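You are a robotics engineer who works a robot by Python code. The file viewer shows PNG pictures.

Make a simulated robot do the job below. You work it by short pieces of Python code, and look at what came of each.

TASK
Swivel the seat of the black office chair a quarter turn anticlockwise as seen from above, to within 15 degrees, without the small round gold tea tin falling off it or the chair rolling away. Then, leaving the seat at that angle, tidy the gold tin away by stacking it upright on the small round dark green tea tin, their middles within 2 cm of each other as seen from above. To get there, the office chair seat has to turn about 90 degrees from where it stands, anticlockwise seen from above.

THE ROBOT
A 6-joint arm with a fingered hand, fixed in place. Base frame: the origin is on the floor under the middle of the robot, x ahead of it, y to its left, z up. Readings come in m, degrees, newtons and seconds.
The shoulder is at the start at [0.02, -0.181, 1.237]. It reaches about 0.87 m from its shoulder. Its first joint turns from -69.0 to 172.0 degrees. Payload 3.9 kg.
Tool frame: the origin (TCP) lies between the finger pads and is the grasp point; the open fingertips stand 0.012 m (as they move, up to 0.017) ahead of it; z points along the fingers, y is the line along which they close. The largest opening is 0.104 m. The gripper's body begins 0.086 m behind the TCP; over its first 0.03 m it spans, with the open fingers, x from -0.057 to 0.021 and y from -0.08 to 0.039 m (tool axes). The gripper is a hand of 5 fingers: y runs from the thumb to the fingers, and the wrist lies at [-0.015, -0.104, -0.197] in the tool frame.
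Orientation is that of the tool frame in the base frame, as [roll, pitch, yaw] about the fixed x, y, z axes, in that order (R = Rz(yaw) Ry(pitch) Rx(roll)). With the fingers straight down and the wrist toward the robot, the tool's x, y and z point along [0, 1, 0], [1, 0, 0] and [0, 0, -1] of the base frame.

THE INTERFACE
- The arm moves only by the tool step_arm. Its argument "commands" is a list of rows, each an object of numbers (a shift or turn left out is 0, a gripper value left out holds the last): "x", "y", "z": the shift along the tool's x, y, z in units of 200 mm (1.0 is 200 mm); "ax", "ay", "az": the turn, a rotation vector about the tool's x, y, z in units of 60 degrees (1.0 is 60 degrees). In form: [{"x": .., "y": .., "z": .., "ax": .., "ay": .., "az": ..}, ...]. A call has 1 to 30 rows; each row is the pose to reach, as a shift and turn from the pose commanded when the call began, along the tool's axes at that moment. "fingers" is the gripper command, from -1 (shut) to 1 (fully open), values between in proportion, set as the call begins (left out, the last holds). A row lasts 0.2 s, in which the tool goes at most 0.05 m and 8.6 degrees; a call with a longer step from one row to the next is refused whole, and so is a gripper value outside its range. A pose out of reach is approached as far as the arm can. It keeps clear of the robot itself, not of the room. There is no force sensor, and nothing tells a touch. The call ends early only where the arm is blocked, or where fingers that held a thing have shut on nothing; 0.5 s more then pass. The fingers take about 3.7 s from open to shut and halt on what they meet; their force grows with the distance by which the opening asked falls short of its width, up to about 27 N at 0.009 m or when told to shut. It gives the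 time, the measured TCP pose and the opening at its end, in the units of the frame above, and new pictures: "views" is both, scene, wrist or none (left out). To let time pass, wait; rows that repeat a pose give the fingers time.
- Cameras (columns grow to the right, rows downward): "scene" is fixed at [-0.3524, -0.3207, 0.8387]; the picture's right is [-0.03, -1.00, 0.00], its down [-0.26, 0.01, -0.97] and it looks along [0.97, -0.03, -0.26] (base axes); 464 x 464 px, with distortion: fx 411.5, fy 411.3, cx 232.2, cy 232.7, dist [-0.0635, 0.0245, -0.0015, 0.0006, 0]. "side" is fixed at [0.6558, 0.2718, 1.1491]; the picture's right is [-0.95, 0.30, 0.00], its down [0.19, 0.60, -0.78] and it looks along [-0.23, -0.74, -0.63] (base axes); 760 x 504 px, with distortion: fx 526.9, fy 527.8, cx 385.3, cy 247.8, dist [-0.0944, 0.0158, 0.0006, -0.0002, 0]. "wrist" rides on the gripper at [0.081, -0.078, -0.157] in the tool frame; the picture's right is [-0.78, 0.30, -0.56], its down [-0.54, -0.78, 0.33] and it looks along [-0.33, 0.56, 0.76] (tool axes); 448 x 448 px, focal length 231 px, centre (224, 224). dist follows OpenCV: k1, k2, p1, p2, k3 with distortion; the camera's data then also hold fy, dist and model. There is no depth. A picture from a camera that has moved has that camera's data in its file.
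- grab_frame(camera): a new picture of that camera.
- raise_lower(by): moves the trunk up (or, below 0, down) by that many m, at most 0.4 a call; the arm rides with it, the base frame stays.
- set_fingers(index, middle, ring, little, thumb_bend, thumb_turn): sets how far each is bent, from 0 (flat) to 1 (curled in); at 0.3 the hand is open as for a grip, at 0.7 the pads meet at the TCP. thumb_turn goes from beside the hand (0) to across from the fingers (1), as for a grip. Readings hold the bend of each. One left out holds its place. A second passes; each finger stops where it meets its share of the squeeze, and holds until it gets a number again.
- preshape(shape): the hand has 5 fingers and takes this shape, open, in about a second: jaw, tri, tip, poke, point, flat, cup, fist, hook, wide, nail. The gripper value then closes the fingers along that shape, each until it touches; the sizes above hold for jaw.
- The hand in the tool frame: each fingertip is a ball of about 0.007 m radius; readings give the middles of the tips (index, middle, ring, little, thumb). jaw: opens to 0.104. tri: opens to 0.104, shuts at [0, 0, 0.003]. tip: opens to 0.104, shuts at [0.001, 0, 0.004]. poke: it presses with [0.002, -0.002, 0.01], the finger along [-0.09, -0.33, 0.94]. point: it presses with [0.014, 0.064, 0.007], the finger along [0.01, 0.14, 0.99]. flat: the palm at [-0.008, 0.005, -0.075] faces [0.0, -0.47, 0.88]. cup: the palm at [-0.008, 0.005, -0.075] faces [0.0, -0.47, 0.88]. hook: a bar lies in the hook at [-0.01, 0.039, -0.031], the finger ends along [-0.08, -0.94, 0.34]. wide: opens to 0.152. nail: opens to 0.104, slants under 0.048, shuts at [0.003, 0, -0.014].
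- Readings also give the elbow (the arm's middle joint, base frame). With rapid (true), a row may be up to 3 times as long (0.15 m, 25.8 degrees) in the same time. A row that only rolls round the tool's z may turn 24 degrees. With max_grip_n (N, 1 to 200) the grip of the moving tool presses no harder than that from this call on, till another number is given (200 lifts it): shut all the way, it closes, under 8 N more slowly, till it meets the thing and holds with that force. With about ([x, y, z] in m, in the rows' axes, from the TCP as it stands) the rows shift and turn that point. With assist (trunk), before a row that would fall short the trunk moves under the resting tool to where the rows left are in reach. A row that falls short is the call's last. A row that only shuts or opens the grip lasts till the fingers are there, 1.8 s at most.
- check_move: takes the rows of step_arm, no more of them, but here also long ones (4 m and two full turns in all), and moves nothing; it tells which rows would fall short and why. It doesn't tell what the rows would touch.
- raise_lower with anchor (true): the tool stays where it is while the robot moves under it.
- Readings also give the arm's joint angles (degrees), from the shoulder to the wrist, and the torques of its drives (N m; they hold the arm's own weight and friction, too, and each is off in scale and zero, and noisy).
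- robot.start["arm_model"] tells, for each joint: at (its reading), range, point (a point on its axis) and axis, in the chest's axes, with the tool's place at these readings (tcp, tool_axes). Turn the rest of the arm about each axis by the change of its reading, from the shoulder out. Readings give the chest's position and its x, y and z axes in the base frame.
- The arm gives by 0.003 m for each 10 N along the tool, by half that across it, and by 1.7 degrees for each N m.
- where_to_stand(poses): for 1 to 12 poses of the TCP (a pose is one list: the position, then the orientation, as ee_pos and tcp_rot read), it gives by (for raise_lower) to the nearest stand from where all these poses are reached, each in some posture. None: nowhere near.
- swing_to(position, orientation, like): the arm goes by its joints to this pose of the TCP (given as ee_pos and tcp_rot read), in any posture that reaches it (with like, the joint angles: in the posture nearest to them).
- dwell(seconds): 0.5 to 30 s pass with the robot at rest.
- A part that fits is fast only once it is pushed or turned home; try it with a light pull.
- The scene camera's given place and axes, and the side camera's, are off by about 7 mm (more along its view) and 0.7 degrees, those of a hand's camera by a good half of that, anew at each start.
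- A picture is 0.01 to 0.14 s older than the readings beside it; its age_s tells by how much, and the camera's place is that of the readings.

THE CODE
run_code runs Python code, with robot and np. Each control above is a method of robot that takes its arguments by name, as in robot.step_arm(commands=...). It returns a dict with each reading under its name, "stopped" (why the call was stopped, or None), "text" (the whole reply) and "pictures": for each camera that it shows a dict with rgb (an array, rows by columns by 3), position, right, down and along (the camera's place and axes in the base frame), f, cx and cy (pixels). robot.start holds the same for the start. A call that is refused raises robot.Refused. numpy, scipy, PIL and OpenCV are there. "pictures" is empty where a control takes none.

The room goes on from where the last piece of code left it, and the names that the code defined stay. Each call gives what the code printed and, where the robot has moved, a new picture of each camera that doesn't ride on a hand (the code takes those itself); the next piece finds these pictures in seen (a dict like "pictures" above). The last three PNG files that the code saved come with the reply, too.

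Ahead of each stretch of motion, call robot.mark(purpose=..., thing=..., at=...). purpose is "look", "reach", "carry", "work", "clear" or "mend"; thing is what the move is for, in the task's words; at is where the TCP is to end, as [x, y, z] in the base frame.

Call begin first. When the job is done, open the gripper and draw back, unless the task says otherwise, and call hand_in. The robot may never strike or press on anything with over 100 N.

Request:
begin()

```text
The code runs in /workdir/runs/start0.
t: 0.0
ee_pos: [0.2642, -0.3694, 0.7573]
tcp_rot: [179.9, -0.1, 90.0]
opening: 0.1036
shape: jaw
bend: [0.3, 0.3, 0.3, 0.3, 0.3, 0.97]
fingertips: [[0.0061, 0.0577, 0.0027], [-0.0106, 0.0595, 0.0045], [-0.0282, 0.0595, 0.0003], [-0.0423, 0.057, -0.0187], [0.0003, -0.0587, 0.002]]
joint angles: [-49.5, 55.3, 0.0, 121.1, 2.1, -32.0, 53.4]
joint torques: [-0.39, 6.76, 0.32, 4.62, -1.05, 0.44, -0.06]
elbow: [-0.1078, -0.4516, 1.0942]
trunk travel left (down, up): [-0.341, 0.116]
chest position: [-0.0213, -0.0039, 1.2354]
chest axes: [[0.9993, -0.0001, -0.0361], [0.0002, 1.0, 0.0036], [0.0361, -0.0036, 0.9993]]
at 0 s; pictures: scene, side
```

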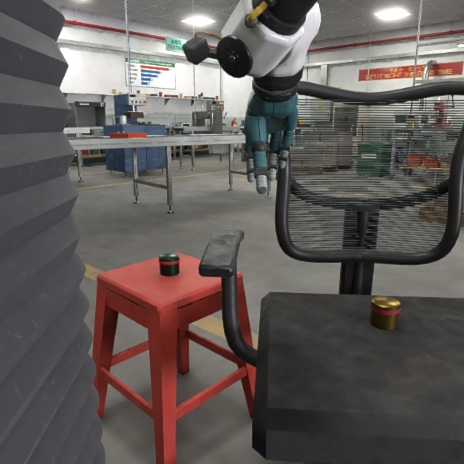

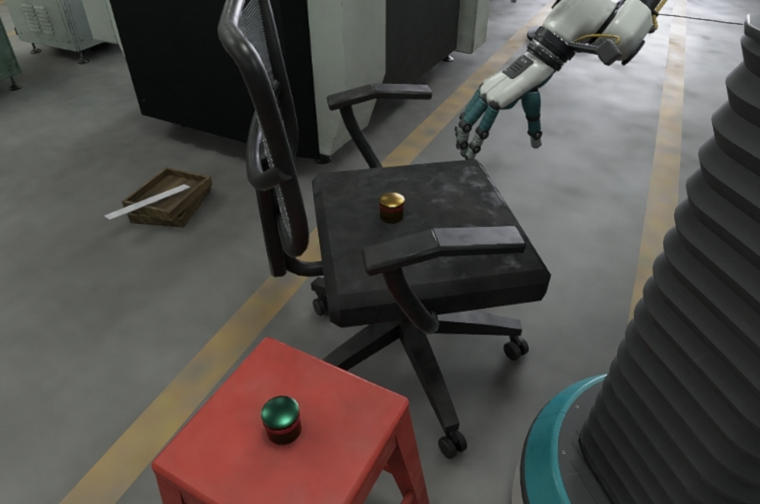

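```python
from PIL import Image
import cv2
s=robot.start
print(s.keys())
for k,v in s.items():
    if k not in('pictures','text'): print(k,v)
for c,p in s['pictures'].items():
    print(c,{k:v for k,v in p.items() if k!='rgb'})
P0=s['pictures']
def up(p,name,sc=2,box=None):
    im=Image.fromarray(p['rgb'])
    if box: im=im.crop(box)
    im.resize((int(im.width*sc),int(im.height*sc)),Image.LANCZOS).save(name)
up(P0['scene'],'a.png',2.5);up(P0['side'],'b.png',2)
w=robot.grab_frame(camera='wrist')
print(w.keys()); W0=w['pictures']['wrist']; print({k:v for k,v in W0.items() if k!='rgb'})
up(W0,'c.png',2)
```

```text
dict_keys(['stopped', 'text', 't', 'ee_pos', 'tcp_rot', 'opening', 'shape', 'bend', 'fingertips', 'joint angles', 'joint torques', 'elbow', 'trunk travel left (down, up)', 'chest position', 'chest axes', 'pictures', 'arm_model'])
stopped None
t 0.0
ee_pos [0.2642, -0.3694, 0.7573]
tcp_rot [179.9, -0.1, 90.0]
opening 0.1036
shape jaw
bend [0.3, 0.3, 0.3, 0.3, 0.3, 0.97]
fingertips [[0.0061, 0.0577, 0.0027], [-0.0106, 0.0595, 0.0045], [-0.0282, 0.0595, 0.0003], [-0.0423, 0.057, -0.0187], [0.0003, -0.0587, 0.002]]
joint angles [-49.5, 55.3, 0.0, 121.1, 2.1, -32.0, 53.4]
joint torques [-0.39, 6.76, 0.32, 4.62, -1.05, 0.44, -0.06]
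elbow [-0.1078, -0.4516, 1.0942]
trunk travel left (down, up) [-0.341, 0.116]
chest position [-0.0213, -0.0039, 1.2354]
chest axes [[0.9993, -0.0001, -0.0361], [0.0002, 1.0, 0.0036], [0.0361, -0.0036, 0.9993]]
arm_model {'at': [-49.46, 55.3, 0.0, 121.14, 2.14, -32.02, 53.39], 'range': [[-66.0, 170.0], [-23.0, 147.0], [0.0, 0.0], [2.0, 144.0], [-164.0, 164.0], [-115.0, 115.0], [-172.0, 172.0]], 'point': [[0.041, -0.1071, 0.0015], [0.041, -0.1768, 0.0017], [-0.002, -0.2586, -0.0347], [-0.0829, -0.4494, -0.1423], [-0.0083, -0.4294, -0.2082], [0.1909, -0.3788, -0.2718], [0.2255, -0.379, -0.3145]], 'axis': [[-0.0001, -1.0, 0.0036], [-0.6494, 0.0028, 0.7604], [0.0, 0.0, 0.0], [0.6252, -0.5674, 0.536], [0.7797, 0.4234, -0.4612], [0.6234, -0.5933, 0.5092], [0.6303, -0.004, -0.7763]], 'slides': [False, False, False, False, False, False, False], 'tcp': [0.3024, -0.3648, -0.4652], 'tool_axes': [[-0.0005, 1.0, -0.0055], [0.9993, 0.0007, 0.0362], [0.0362, -0.0055, -0.9993]]}
scene {'position': array([-0.3524, -0.3207,  0.8387]), 'right': array([-0.0303, -0.9995,  0.    ]), 'down': array([-0.2552,  0.0077, -0.9668]), 'along': array([ 0.9664, -0.0293, -0.2554]), 'f': 411.5, 'cx': 232.2, 'cy': 232.7, 'fy': 411.3, 'dist': array([-0.0635,  0.0245, -0.0015,  0.0006,  0.    ]), 'model': 'radial', 'age_s': 0.036}
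wrist {'position': array([ 0.1858, -0.2891,  0.9147]), 'right': array([ 0.2965, -0.7769,  0.5554]), 'down': array([-0.7771, -0.5344, -0.3326]), 'along': array([ 0.5552, -0.3329, -0.7622]), 'f': 230.7, 'cx': 224.0, 'cy': 224.0, 'age_s': 0.025}
side {'position': array([0.6558, 0.2718, 1.1491]), 'right': array([-0.9549,  0.297 ,  0.    ]), 'down': array([ 0.1875,  0.6028, -0.7755]), 'along': array([-0.2303, -0.7405, -0.6313]), 'f': 526.9, 'cx': 385.3, 'cy': 247.8, 'fy': 527.8, 'dist': array([-0.0944,  0.0158,  0.0006, -0.0002,  0.    ]), 'model': 'radial', 'age_s': 0.089}
dict_keys(['stopped', 'text', 'taken', 'pictures'])
{'position': array([ 0.1858, -0.2891,  0.9147]), 'right': array([ 0.2965, -0.7769,  0.5554]), 'down': array([-0.7771, -0.5344, -0.3326]), 'along': array([ 0.5552, -0.3329, -0.7622]), 'f': 230.7, 'cx': 224.0, 'cy': 224.0, 'age_s': 0.025}
at 0 s; pictures: a.png, b.png, c.png
```

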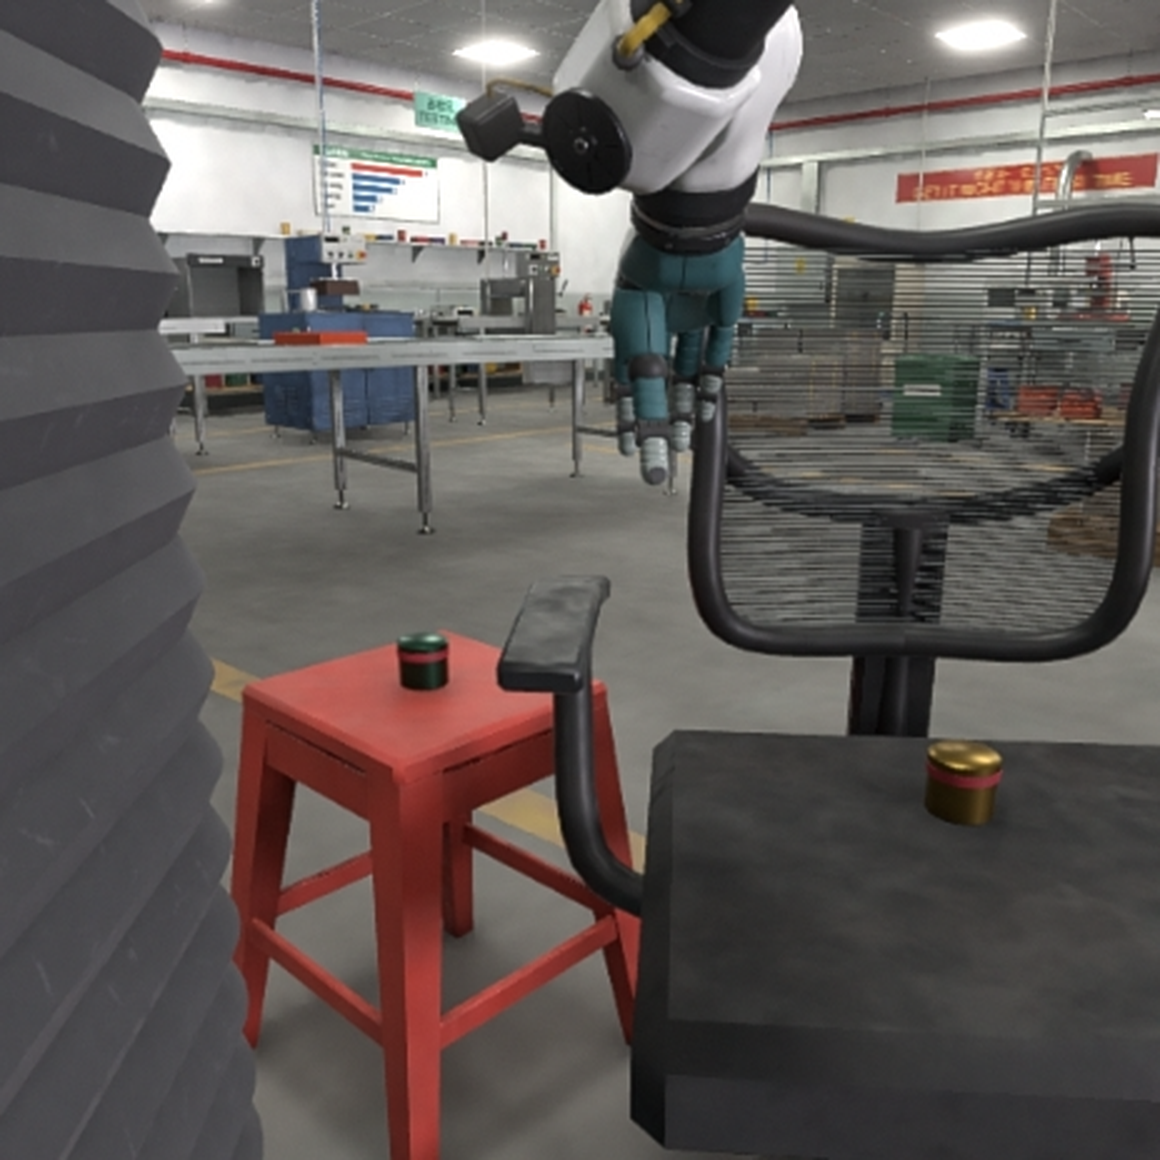

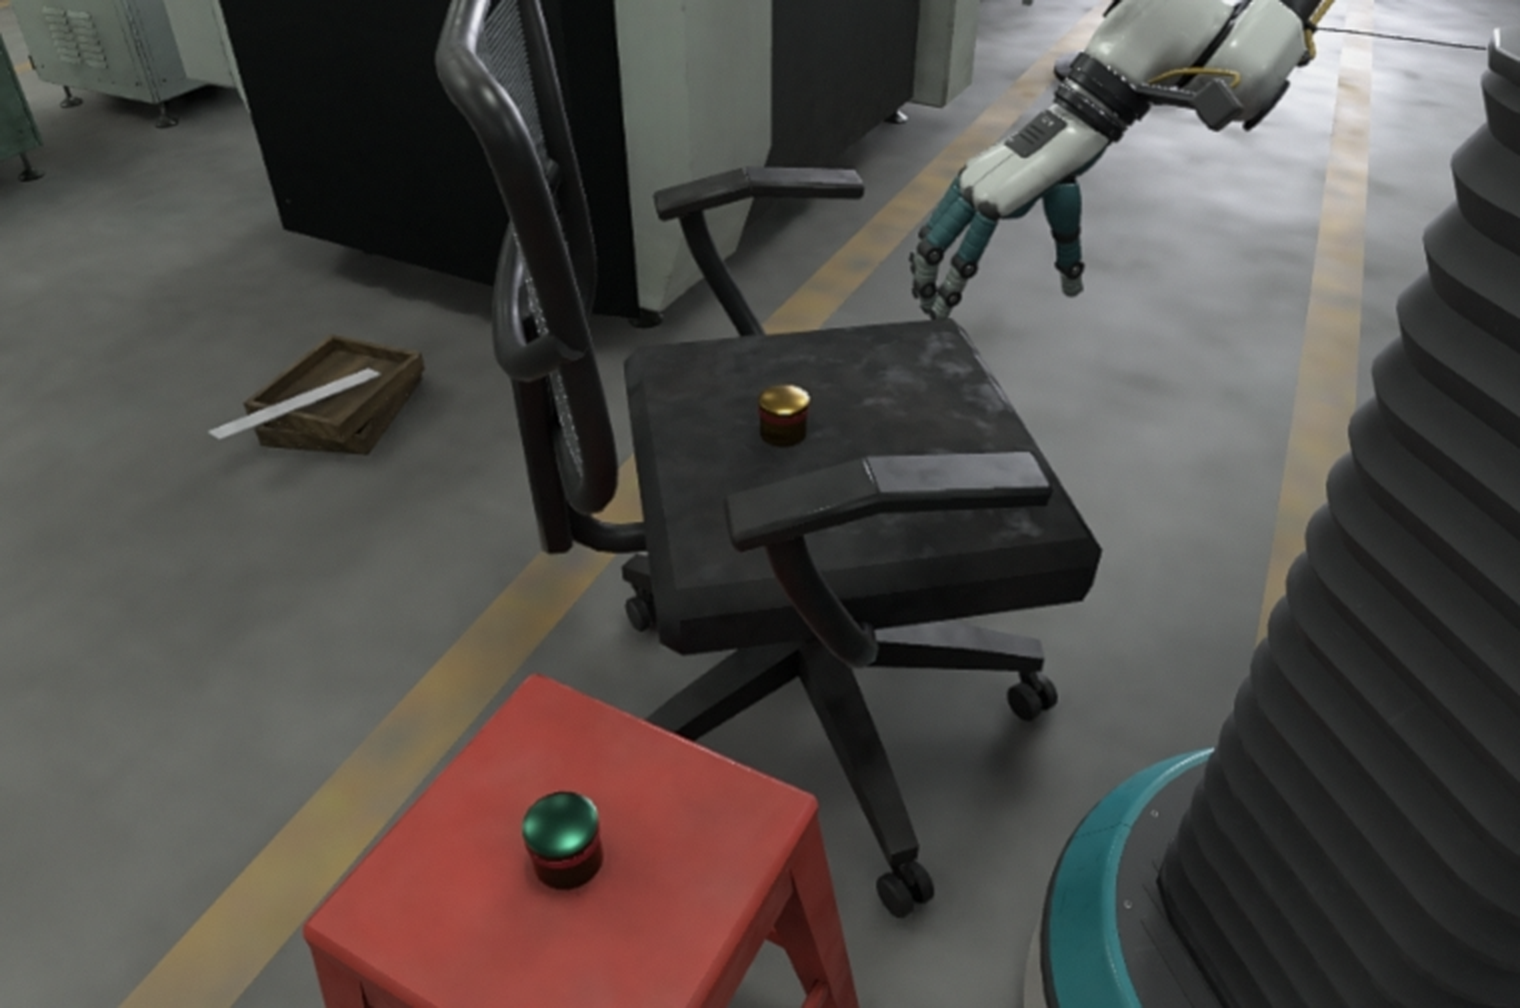

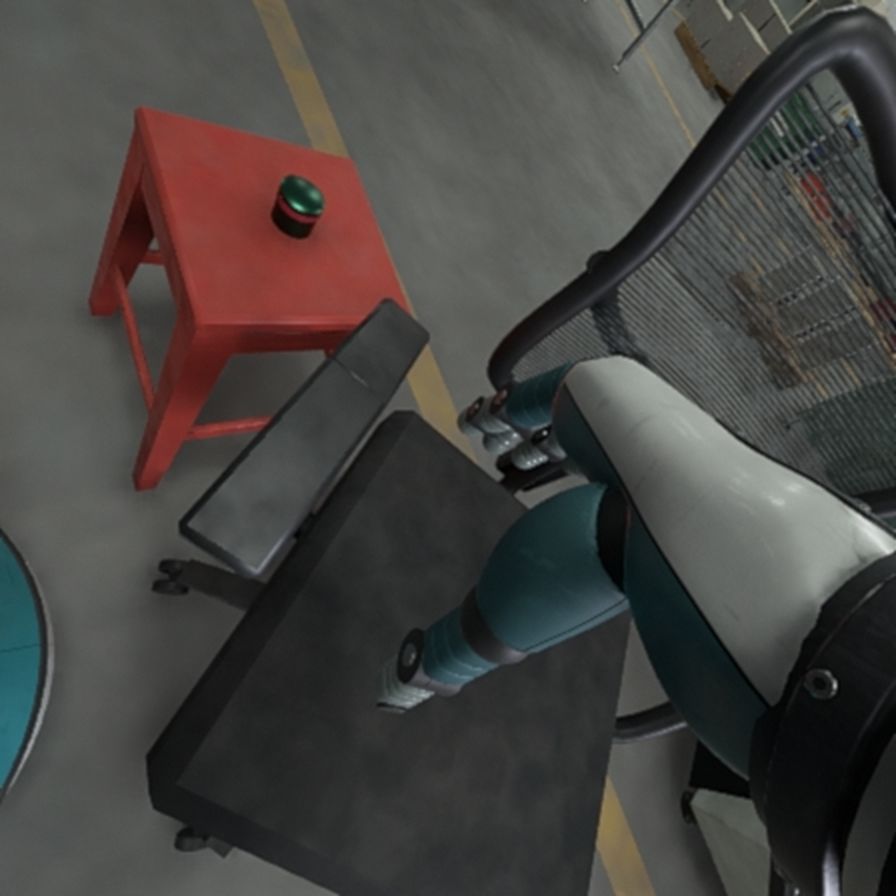

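```python
from PIL import ImageDraw
def zoom(p,box,name,sc=6,gam=0.6,pts=None,step=10):
    a=(255*(p['rgb']/255.)**gam).astype(np.uint8)
    im=Image.fromarray(a).crop(box); im=im.resize((int(im.width*sc),int(im.height*sc)),Image.BICUBIC)
    d=ImageDraw.Draw(im)
    for x in range((box[0]//step+1)*step,box[2],step):
        X=(x+.5-box[0])*sc; d.line([X,0,X,6],fill='yellow'); d.text((X-8,7),str(x),fill='yellow')
    for y in range((box[1]//step+1)*step,box[3],step):
        Y=(y+.5-box[1])*sc; d.line([0,Y,6,Y],fill='yellow'); d.text((8,Y-5),str(y),fill='yellow')
    if pts is not None:
        for u,v in pts:
            X=(u+.5-box[0])*sc;Y=(v+.5-box[1])*sc; d.ellipse([X-2,Y-2,X+2,Y+2],fill='cyan')
    im.save(name)
def Km(p): return np.array([[p['f'],0,p['cx']],[0,p.get('fy',p['f']),p['cy']],[0,0,1.]])
def ray(p,uv):
    n=cv2.undistortPoints(np.array([[uv]],float),Km(p),np.array(p.get('dist',np.zeros(5)),float))[0,0]
    d=n[0]*p['right']+n[1]*p['down']+p['along']; return p['position'],d/np.linalg.norm(d)
def proj(p,X):
    X=np.atleast_2d(X)-p['position']; C=np.stack([X@p['right'],X@p['down'],X@p['along']],1)
    return cv2.projectPoints(C,np.zeros(3),np.zeros(3),Km(p),np.array(p.get('dist',np.zeros(5)),float))[0][:,0]
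def tri(obs):
    A=np.zeros((3,3));b=np.zeros(3)
    for p,uv in obs:
        o,d=ray(p,uv);M=np.eye(3)-np.outer(d,d);A+=M;b+=M@o
    X=np.linalg.solve(A,b)
    return X.round(4),[(proj(p,X)[0]-uv).round(1).tolist() for p,uv in obs]
def onz(p,uv,z):
    o,d=ray(p,uv);return (o+d*(z-o[2])/d[2]).round(4)
SC,SD=P0['scene'],P0['side']
zoom(SC,(140,210,290,380),'a.png',7)
zoom(SD,(295,140,565,470),'b.png',4,step=20)
zoom(W0,(60,70,260,320),'c.png',5,step=20)
```

```text
at 0 s; pictures: a.png, b.png, c.png
```

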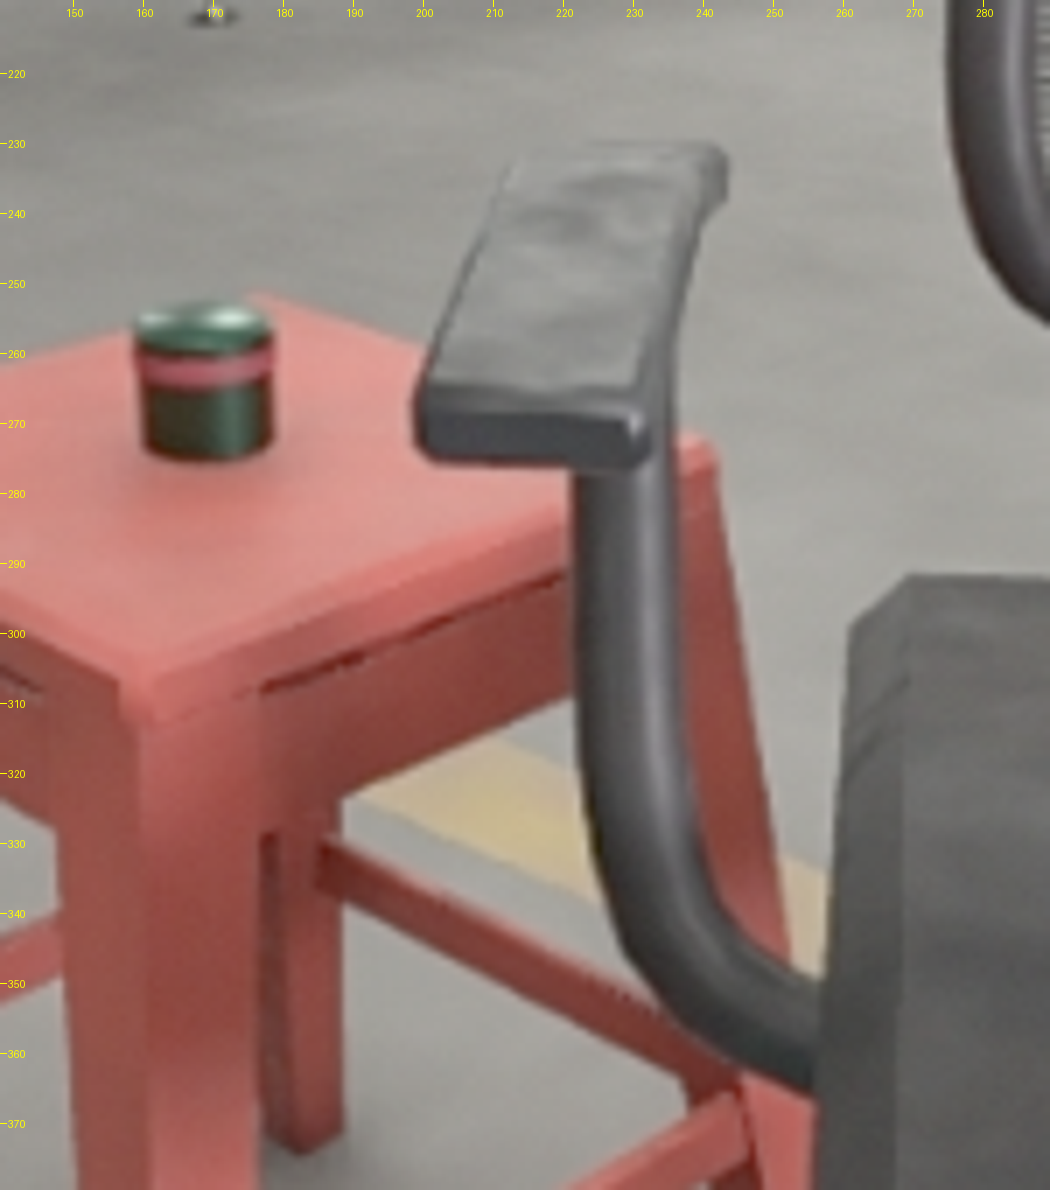

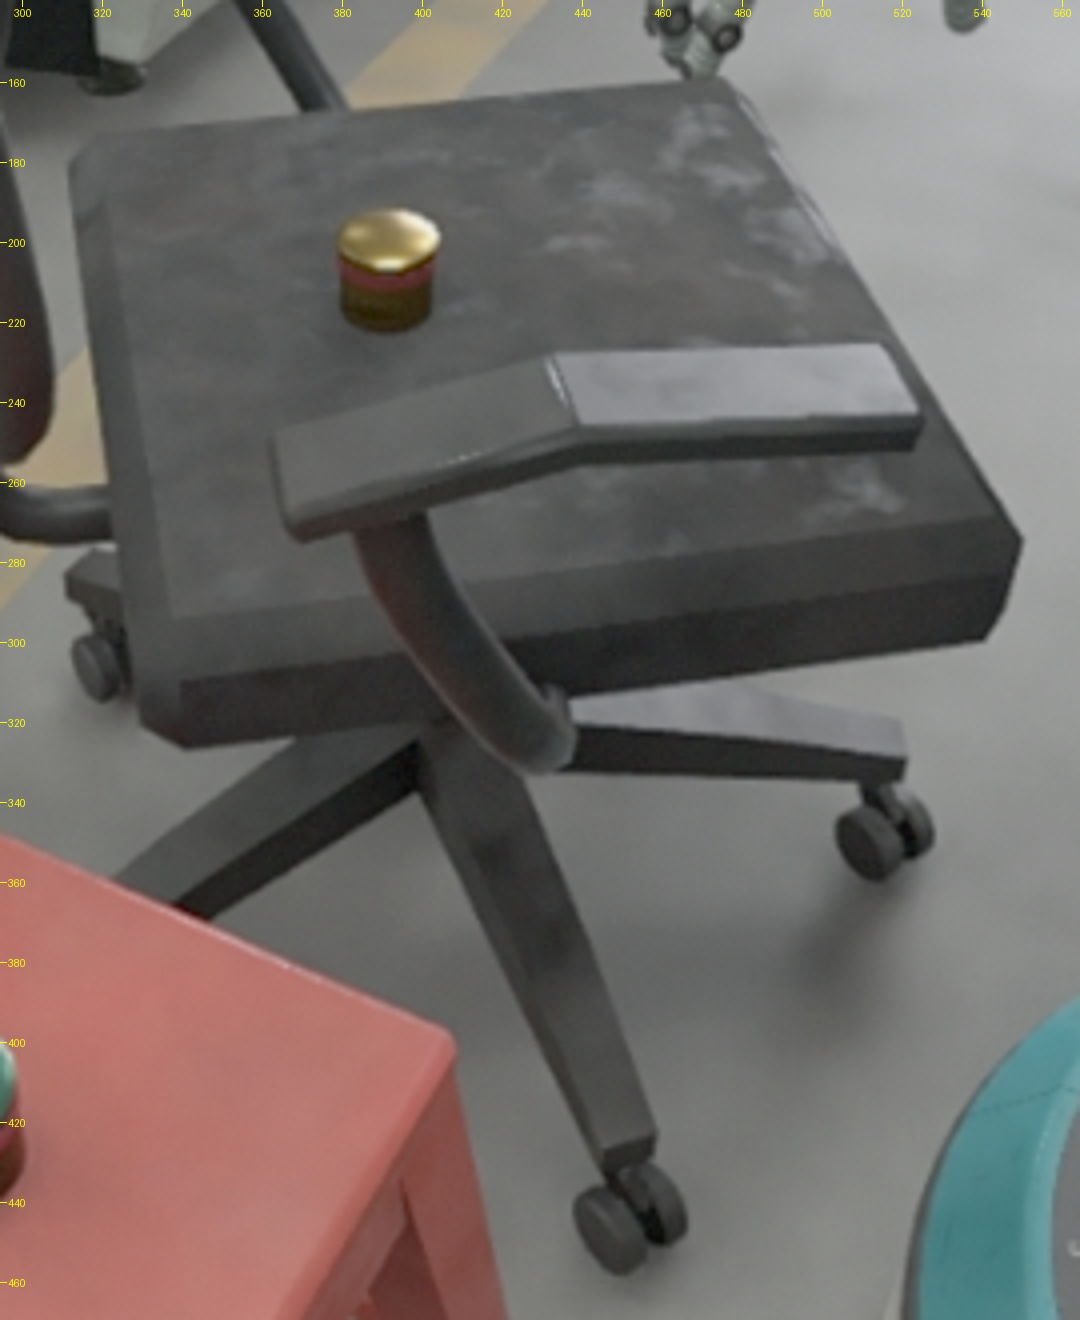

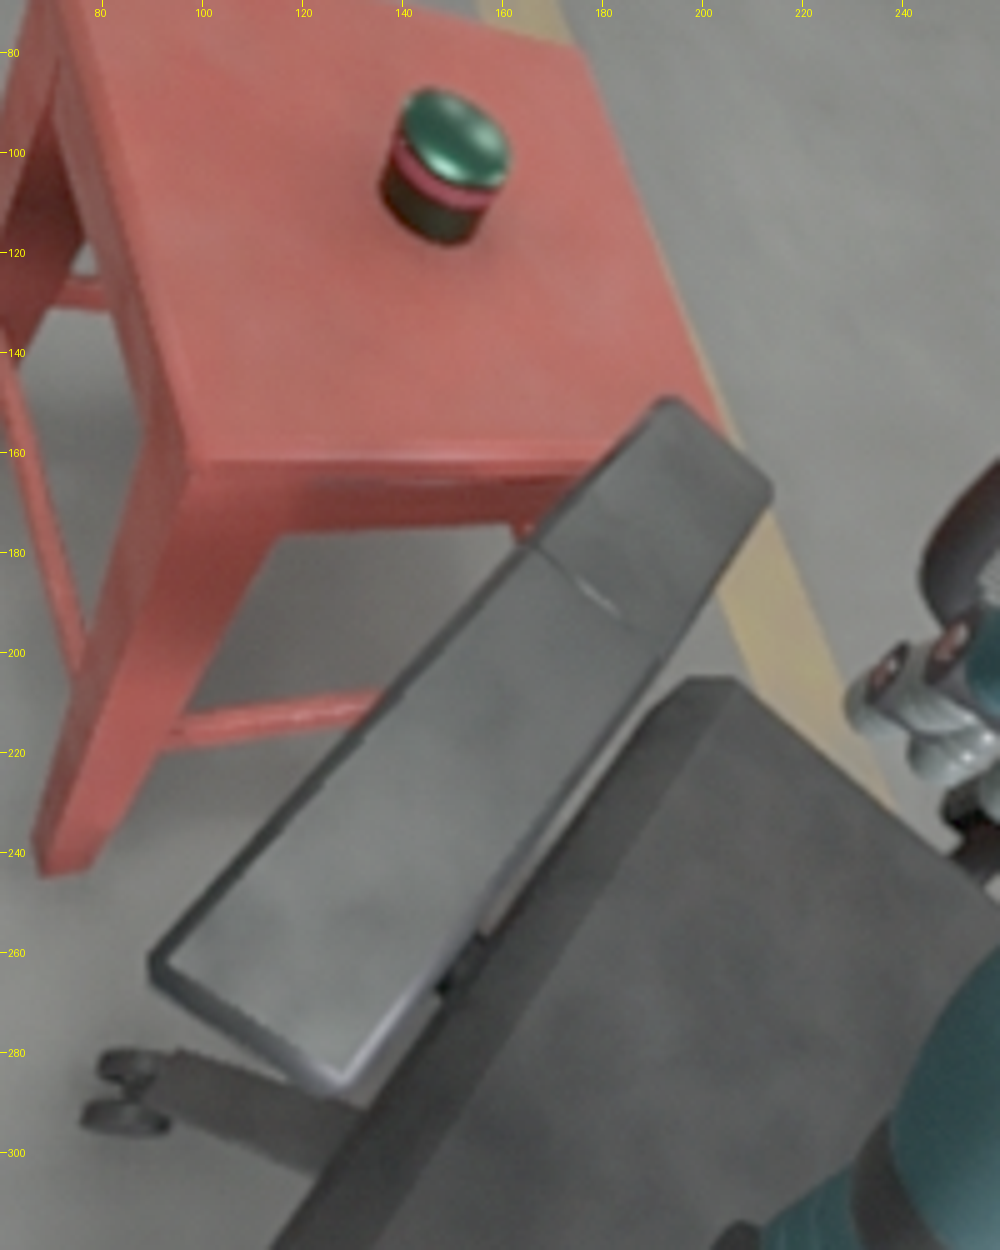

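```python
F={
'arm front outer':[(SC,(201.5,264)),(SD,(523.5,242.5)),(W0,(93,262))],
'arm front inner':[(SC,(229.5,265)),(SD,(514.5,226)),(W0,(127,284))],
'arm mid outer':[(SC,(212,233)),(SD,(439,245.5)),(W0,(166.5,179))],
'arm mid inner':[(SC,(237,234)),(SD,(432,228)),(W0,(188,196))],
'arm rear outer':[(SD,(367,268)),(W0,(193.5,149))],
'arm rear inner':[(SD,(363.5,249)),(W0,(213,166))],
'green top':[(SC,(168.5,256)),(SD,(280.3,411.5)),(W0,(150.3,97))],
'gold top':[(SC,(385.3,301.7)),(SD,(391.7,199.2))],
'stool near':[(SC,(160,305)),(SD,(406.5,399.5)),(W0,(100,160))],
'stool right':[(SC,(240,273)),(SD,(268,338))],
'stool left':[(SC,(98.5,275)),(SD,(153,463)),(W0,(70.5,54))],
'stool far':[(SC,(176.5,251.5)),(W0,(175,79))],
'seat top rear left':[(SC,(269.5,292)),(SD,(337.5,294)),(W0,(206,205))],
'seat top front left':[(SC,(267,407)),(SD,(541,268)),(W0,(88.5,392.5))],
}
for k,o in F.items(): print(k,*tri(o))
zoom(SC,(240,270,464,464),'a.png',5,step=20)
zoom(SD,(200,0,500,300),'b.png',4,step=20)
zoom(W0,(0,250,360,448),'c.png',3.5,step=20)
```

```text
arm front outer [ 0.2513 -0.2874  0.6287] [[-2.7, 0.5], [-0.3, -0.5], [3.0, 1.4]]
arm front inner [ 0.2453 -0.3306  0.6289] [[-2.6, 0.4], [-0.8, -0.3], [2.1, 1.9]]
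arm mid outer [ 0.3913 -0.303   0.6425] [[-1.3, -0.3], [-0.2, 0.2], [1.3, 1.4]]
arm mid inner [ 0.3869 -0.3456  0.6425] [[-3.5, -0.9], [-0.6, 1.1], [3.5, 3.7]]
arm rear outer [ 0.5023 -0.3131  0.6164] [[0.5, 0.6], [0.7, -0.2]]
arm rear inner [ 0.496  -0.3574  0.6183] [[0.2, 0.3], [0.3, -0.1]]
green top [ 0.6707 -0.1799  0.5046] [[-2.2, 0.8], [0.3, -0.9], [2.3, 0.6]]
gold top [ 0.3596 -0.6351  0.51  ] [[-0.4, 0.6], [-0.2, -0.6]]
stool near [ 0.4802 -0.1816  0.4529] [[-2.6, 1.2], [-0.0, -1.6], [2.4, 0.2]]
stool right [ 0.6711 -0.3702  0.4554] [[-0.8, 0.8], [-0.7, -1.6]]
stool left [ 0.7392 -0.0261  0.4834] [[15.9, -18.2], [94.6, 73.9], [35.8, -9.7]]
stool far [ 0.8388 -0.1828  0.4672] [[-1.8, -0.2], [1.5, 1.6]]
seat top rear left [ 0.5317 -0.4285  0.4622] [[-2.4, -0.1], [-0.2, 0.7], [2.0, 1.7]]
seat top front left [ 0.1253 -0.3818  0.4621] [[-0.9, 1.0], [1.3, -0.4], [2.5, -1.9]]
at 0 s; pictures: a.png, b.png, c.png
```

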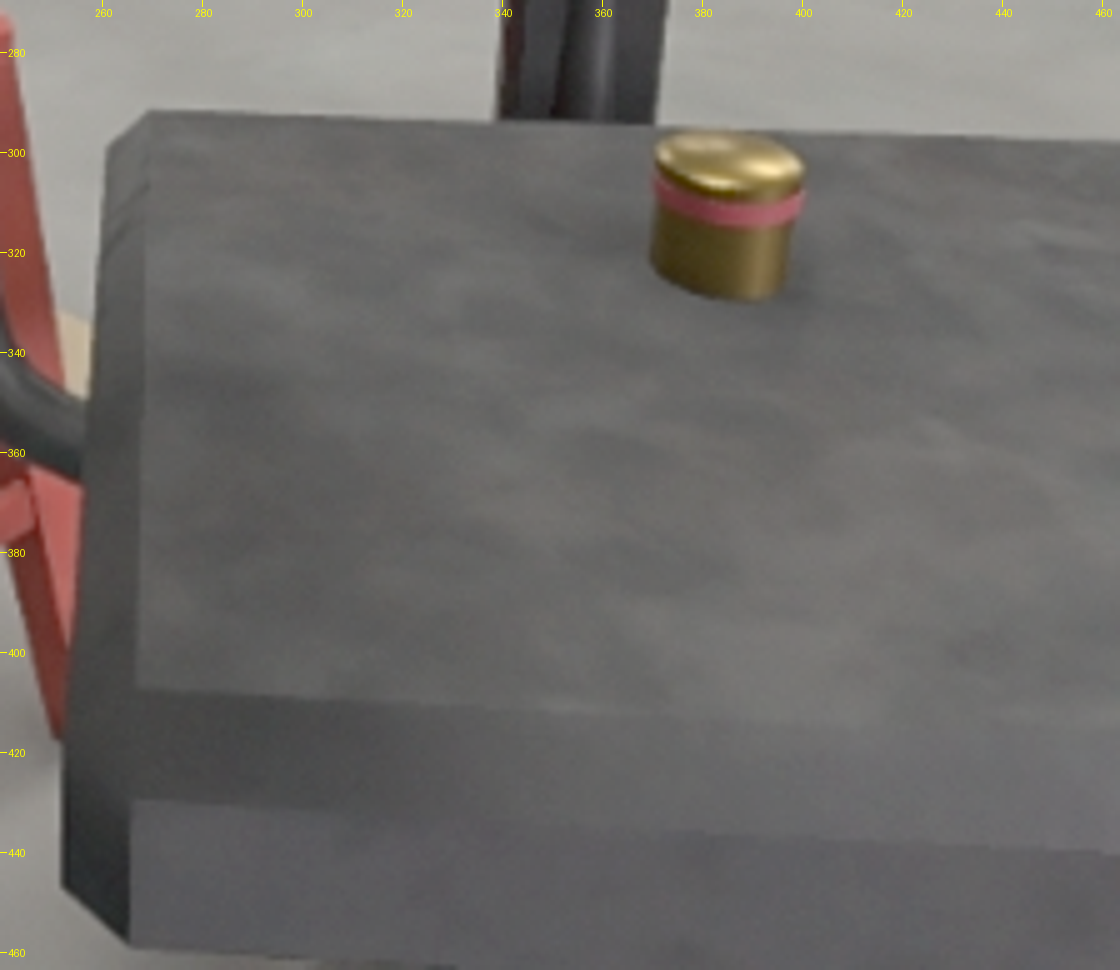

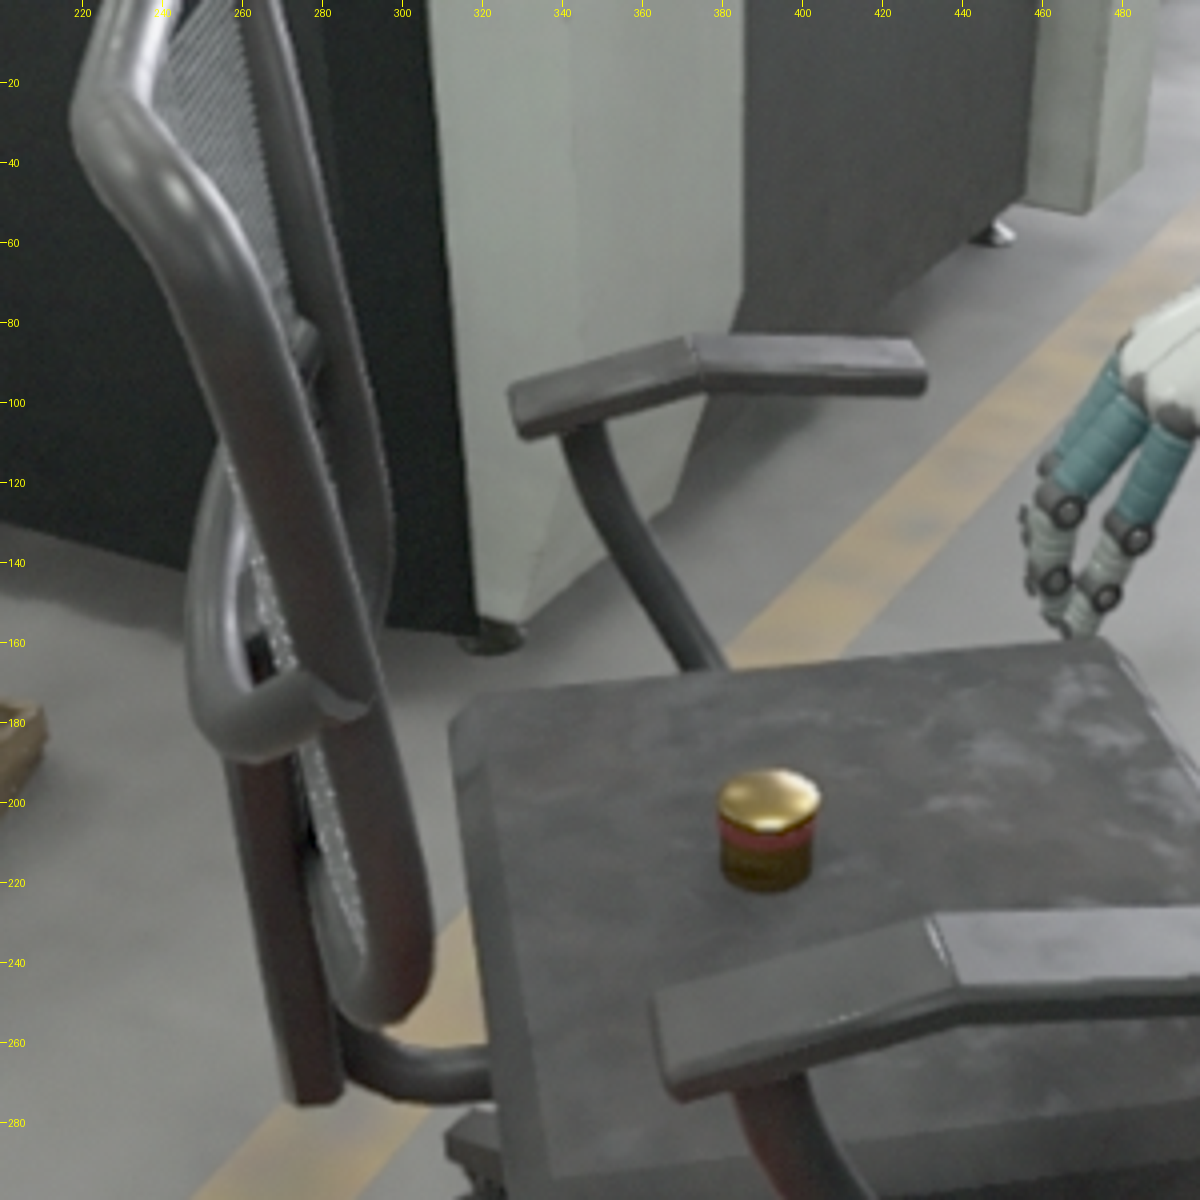

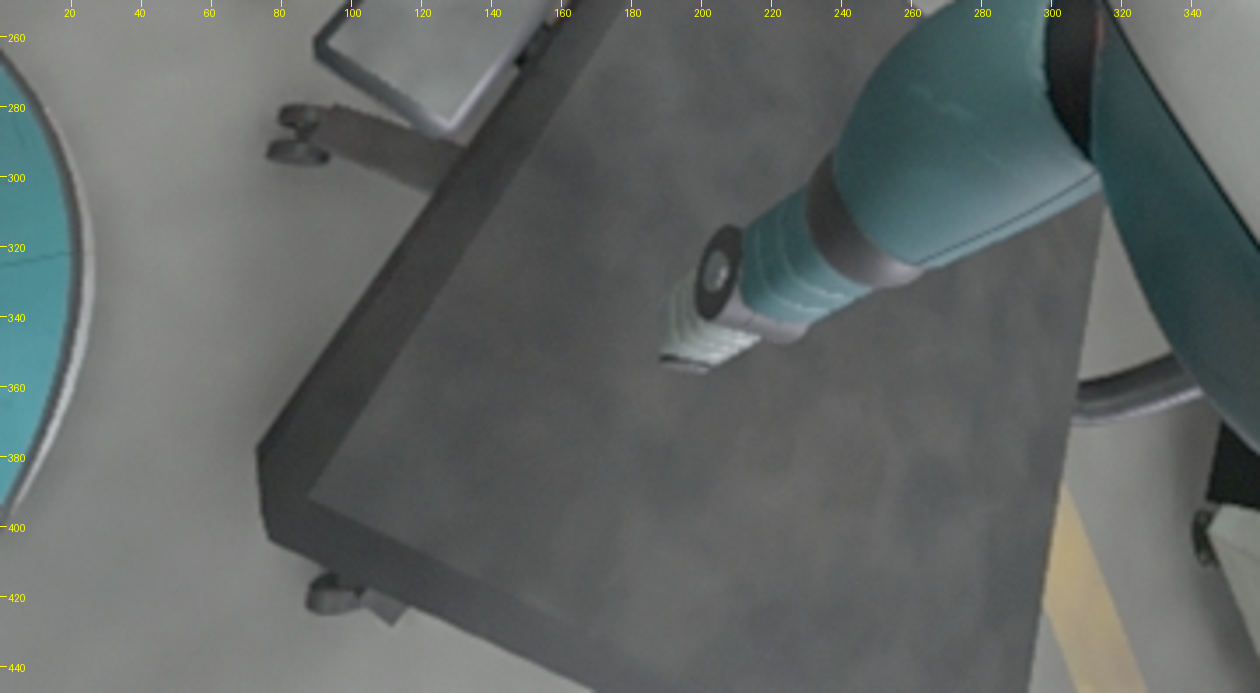

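```python
from scipy.spatial.transform import Rotation as Ro
def RT(r): return Ro.from_euler('xyz',r['tcp_rot'],degrees=True).as_matrix(),np.array(r['ee_pos'])
R,t=RT(s); tips=np.array(s['fingertips'])@R.T+t
print(tips)
print('seat far corners',onz(SD,(321,172.5),.462),onz(SD,(474,159),.462))
print('far armrest',[onz(SD,uv,z) for uv,z in [((426.5,84),.629),((430,90.5),.629),((372,83.5),.6425),((375,89.5),.6425),((327,96),.617),((329,103),.617)]])
print('leg end',tri([(SD,(452,425)),(W0,(91,286))]))
print('wheel',tri([(SD,(446.5,447)),(W0,(85,283))]),tri([(SD,(458.5,440)),(W0,(84.5,292.5))]))
for z in (.07,.08,.09,.1):
    print(z,[onz(SD,uv,z) for uv in [(452,424),(520.5,324),(314,280)]])
for z in (.1,.13,.16): print('hub',onz(SD,(412,318),z))
zoom(SC,(225,110,315,205),'a.png',10,pts=proj(SC,tips))
zoom(SD,(440,80,560,175),'b.png',9,pts=proj(SD,tips))
zoom(W0,(170,170,330,380),'c.png',5,pts=proj(W0,tips))
```

```text
[[ 0.32190462 -0.36329547  0.75471136]
 [ 0.32370776 -0.37999231  0.75288536]
 [ 0.32370043 -0.39759961  0.75705463]
 [ 0.32116728 -0.41173275  0.7760256 ]
 [ 0.20550358 -0.36909633  0.75519808]]
seat far corners [ 0.4706 -0.8682  0.462 ] [ 0.0736 -0.8167  0.462 ]
far armrest [array([ 0.1673, -0.9424,  0.629 ]), array([ 0.1741, -0.8999,  0.629 ]), array([ 0.3095, -0.9539,  0.6425]), array([ 0.3131, -0.9147,  0.6425]), array([ 0.4224, -0.9712,  0.617 ]), array([ 0.4268, -0.9277,  0.617 ])]
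leg end (array([ 0.312 , -0.312 ,  0.0939]), [[1.8, 0.8], [1.6, -0.6]])
wheel (array([ 0.3242, -0.2949,  0.0313]), [[2.9, 1.3], [2.5, -0.9]]) (array([ 0.2944, -0.3065,  0.0317]), [[0.8, 0.4], [0.7, -0.3]])
0.07 [array([ 0.3063, -0.3309,  0.07  ]), array([ 0.0031, -0.5634,  0.07  ]), array([ 0.5137, -0.911 ,  0.07  ])]
0.08 [array([ 0.3095, -0.3253,  0.08  ]), array([ 0.0092, -0.5557,  0.08  ]), array([ 0.515 , -0.9001,  0.08  ])]
0.09 [array([ 0.3127, -0.3197,  0.09  ]), array([ 0.0152, -0.5479,  0.09  ]), array([ 0.5163, -0.8891,  0.09  ])]
0.1 [array([ 0.316 , -0.3142,  0.1   ]), array([ 0.0213, -0.5402,  0.1   ]), array([ 0.5176, -0.8781,  0.1   ])]
hub [ 0.2934 -0.6495  0.1   ]
hub [ 0.3037 -0.6231  0.13  ]
hub [ 0.3141 -0.5968  0.16  ]
at 0 s; pictures: a.png, b.png, c.png
```

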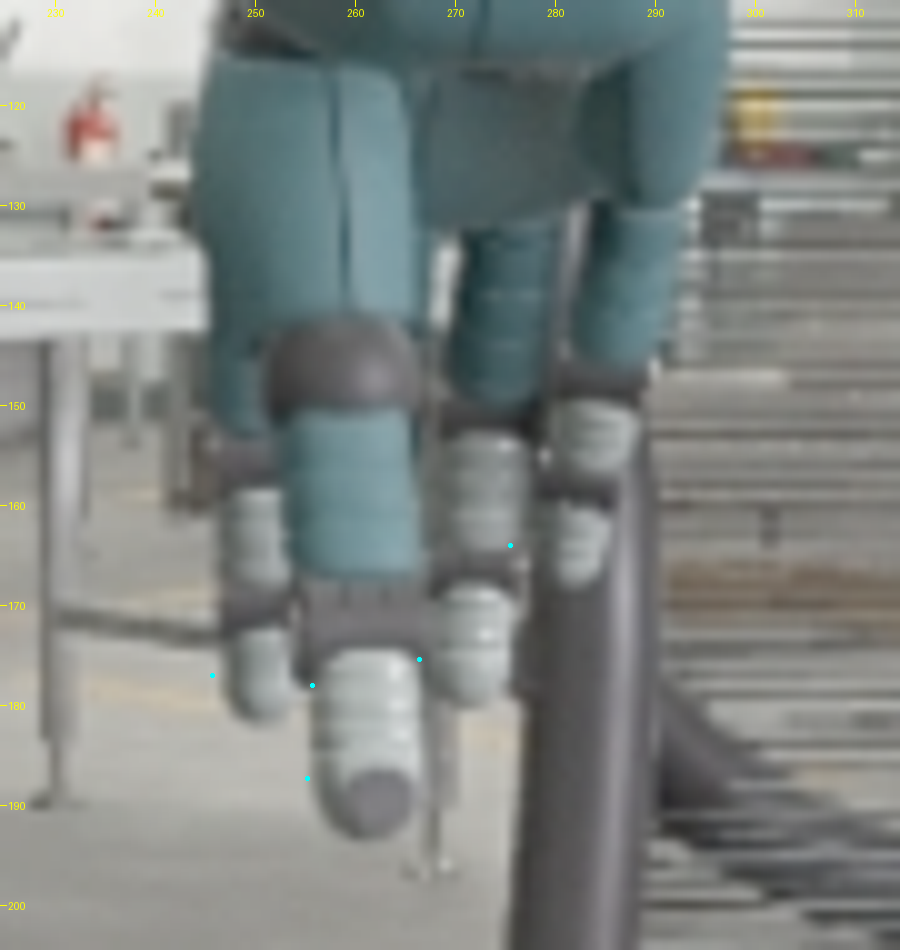

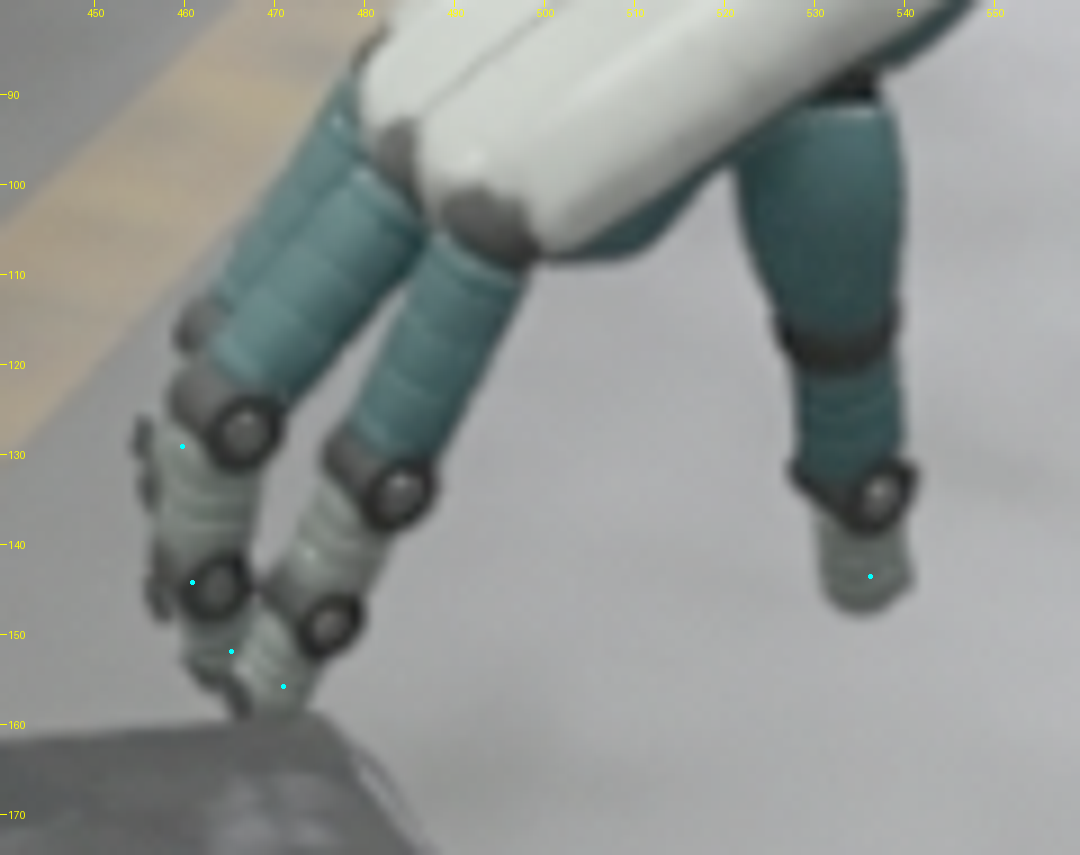

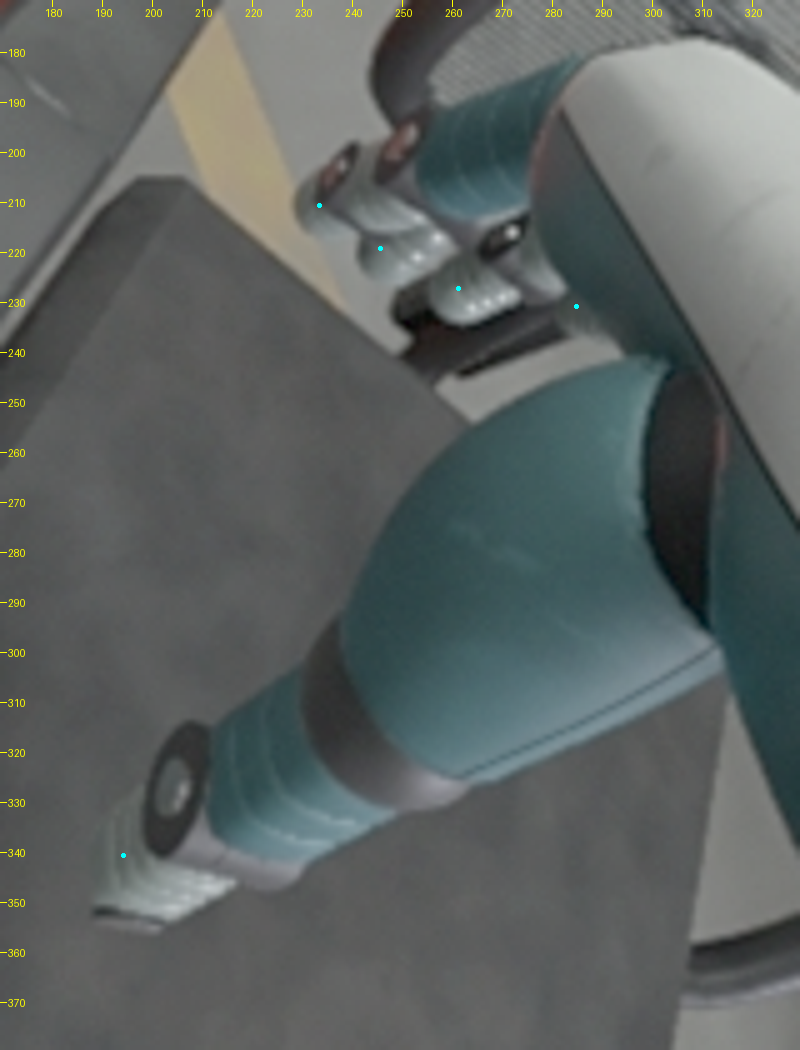

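```python
from scipy.optimize import least_squares
def adj(p,x):
    q=dict(p); A=np.stack([p['right'],p['down'],p['along']],1)
    q['position']=p['position']+A@x[:3]; A2=A@Ro.from_rotvec(x[3:6]).as_matrix()
    q['right'],q['down'],q['along']=A2.T; return q
def cid(p): return 0 if p['rgb'].shape[1]==464 else 1 if p['rgb'].shape[1]==760 else 2
F['stool left']=[(SC,(98.5,275)),(W0,(70.5,54))]
F['stool far']=[(SC,(176.5,251.5)),(W0,(175,79)),(SD,(153,463))]
F['leg']=[(SD,(452,425)),(W0,(91,286))]
F['wh1']=[(SD,(446.5,447)),(W0,(85,283))];F['wh2']=[(SD,(458.5,440)),(W0,(84.5,292.5))]
known=[(SC,(250.5,178),tips[0]),(SC,(271.3,176.3),tips[2]),(SC,(281.7,165),tips[3]),(SC,(261,188.5),tips[4]),
(SD,(535.3,143),tips[4]),(SD,(470,155.5),tips[0]),(SD,(464,151.5),tips[1]),
(W0,(234,211.5),tips[0]),(W0,(247,220.5),tips[1]),(W0,(261.5,228.5),tips[2])]
def BA():
    keys=list(F); X0=np.concatenate([np.zeros(18)]+[tri(F[k])[0] for k in keys])
    def res(x):
        c=x[:18].reshape(3,6); r=[]
        for i,sc in enumerate((1,1,.55)):
            r+=list(c[i,:3]/(sc*np.array([.005,.005,.008])))+list(c[i,3:]/(sc*np.radians(.5)))
        for j,k in enumerate(keys):
            for p,uv in F[k]: r+=list((proj(adj(p,c[cid(p)]),x[18+3*j:21+3*j])[0]-uv)/.8)
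        for p,uv,X in known: r+=list((proj(adj(p,c[cid(p)]),X)[0]-uv)/(1.5 if cid(p)==2 else .8))
        return np.array(r)
    o=least_squares(res,X0,loss='soft_l1',x_scale=.01)
    return o.x[:18].reshape(3,6),{k:o.x[18+3*j:21+3*j] for j,k in enumerate(keys)}
CAL,PT=BA(); print(CAL.round(4))
def C(p): return adj(p,CAL[cid(p)])
for k in F: print(k,*tri([(C(p),uv) for p,uv in F[k]]))
sd=C(SD)
print('seat far corners',onz(sd,(321,172.5),.462),onz(sd,(474,159),.462))
print('far armrest',[onz(sd,uv,z) for uv,z in [((426.5,84),.629),((430,90.5),.629),((372,83.5),.6425),((375,89.5),.6425),((327,96),.617),((329,103),.617)]])
for z in (.08,.09,.1):
    L=np.array([onz(sd,uv,z)[:2] for uv in [(452,425),(520.5,327),(314,283)]])
    f=lambda x:(L-np.array([[x[0]+x[2]*np.cos(x[3]+k*2*np.pi/5),x[1]+x[2]*np.sin(x[3]+k*2*np.pi/5)] for k in (0,1,3)])).ravel()
    o=least_squares(f,[.3,-.6,.3,1.5]); print(z,L,o.x,o.fun.round(3))
```

```text
[[-0.0019 -0.0023  0.0006 -0.0011 -0.0098 -0.0038]
 [-0.002   0.0007  0.0018 -0.0004  0.0051 -0.0036]
 [-0.0012  0.0006  0.0002  0.0057  0.0022  0.0019]]
arm front outer [ 0.2515 -0.2832  0.6308] [[-0.2, 0.1], [-0.2, -0.1], [0.0, 0.1]]
arm front inner [ 0.2455 -0.3261  0.6314] [[-0.4, -0.1], [-0.6, -0.1], [-0.5, 0.8]]
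arm mid outer [ 0.3908 -0.298   0.6446] [[1.0, -0.6], [0.1, 0.6], [-1.1, -0.3]]
arm mid inner [ 0.3864 -0.3403  0.6449] [[-1.2, -1.2], [-0.3, 1.3], [1.3, 2.2]]
arm rear outer [ 0.5014 -0.311   0.6179] [[-0.0, -0.0], [-0.0, -0.0]]
arm rear inner [ 0.4951 -0.3551  0.6198] [[-0.3, -0.4], [-0.4, 0.1]]
green top [ 0.6683 -0.1741  0.5079] [[0.2, 0.1], [0.2, 0.1], [0.0, -0.3]]
gold top [ 0.3592 -0.6246  0.5143] [[-0.2, 0.3], [-0.1, -0.2]]
stool near [ 0.4791 -0.1768  0.4557] [[-0.2, 0.5], [-0.1, -0.6], [0.1, -0.4]]
stool right [ 0.6671 -0.3596  0.4603] [[-0.1, 0.2], [-0.1, -0.3]]
stool left [0.6743 0.015  0.4535] [[0.2, 0.1], [-0.2, -0.2]]
stool far [ 0.8557 -0.1726  0.4612] [[0.1, 0.1], [-0.1, -0.2], [0.0, -0.0]]
seat top rear left [ 0.5298 -0.4215  0.4665] [[-0.6, -0.7], [-0.3, 0.7], [0.3, 1.1]]
seat top front left [ 0.1264 -0.3774  0.4653] [[0.6, 0.2], [0.6, -0.1], [0.2, -1.1]]
leg [ 0.3123 -0.3079  0.1024] [[0.3, 0.2], [0.3, -0.1]]
wh1 [ 0.3245 -0.2908  0.0406] [[1.3, 0.6], [1.2, -0.4]]
wh2 [ 0.295  -0.3022  0.0416] [[-0.7, -0.3], [-0.7, 0.2]]
seat far corners [ 0.4673 -0.8628  0.462 ] [ 0.0702 -0.8146  0.462 ]
far armrest [array([ 0.1654, -0.9383,  0.629 ]), array([ 0.1723, -0.8961,  0.629 ]), array([ 0.3078, -0.948 ,  0.6425]), array([ 0.3115, -0.9091,  0.6425]), array([ 0.4204, -0.9641,  0.617 ]), array([ 0.4248, -0.921 ,  0.617 ])]
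0.08 [[ 0.3055 -0.3209]
 [ 0.0087 -0.544 ]
 [ 0.5117 -0.8824]] [ 0.31537283 -0.63385943  0.31646643  1.60442612] [ 0.001 -0.003 -0.003  0.002  0.002  0.001]
0.09 [[ 0.3088 -0.3154]
 [ 0.0148 -0.5364]
 [ 0.5131 -0.8716]] [ 0.3185989  -0.62540716  0.31349146  1.60448066] [ 0.001 -0.003 -0.003  0.002  0.002  0.001]
0.1 [[ 0.3121 -0.3099]
 [ 0.0208 -0.5288]
 [ 0.5145 -0.8608]] [ 0.32179597 -0.61695911  0.31054553  1.60454905] [ 0.001 -0.003 -0.003  0.002  0.002  0.001]
at 0 s; pictures: none, as the robot has not moved
```

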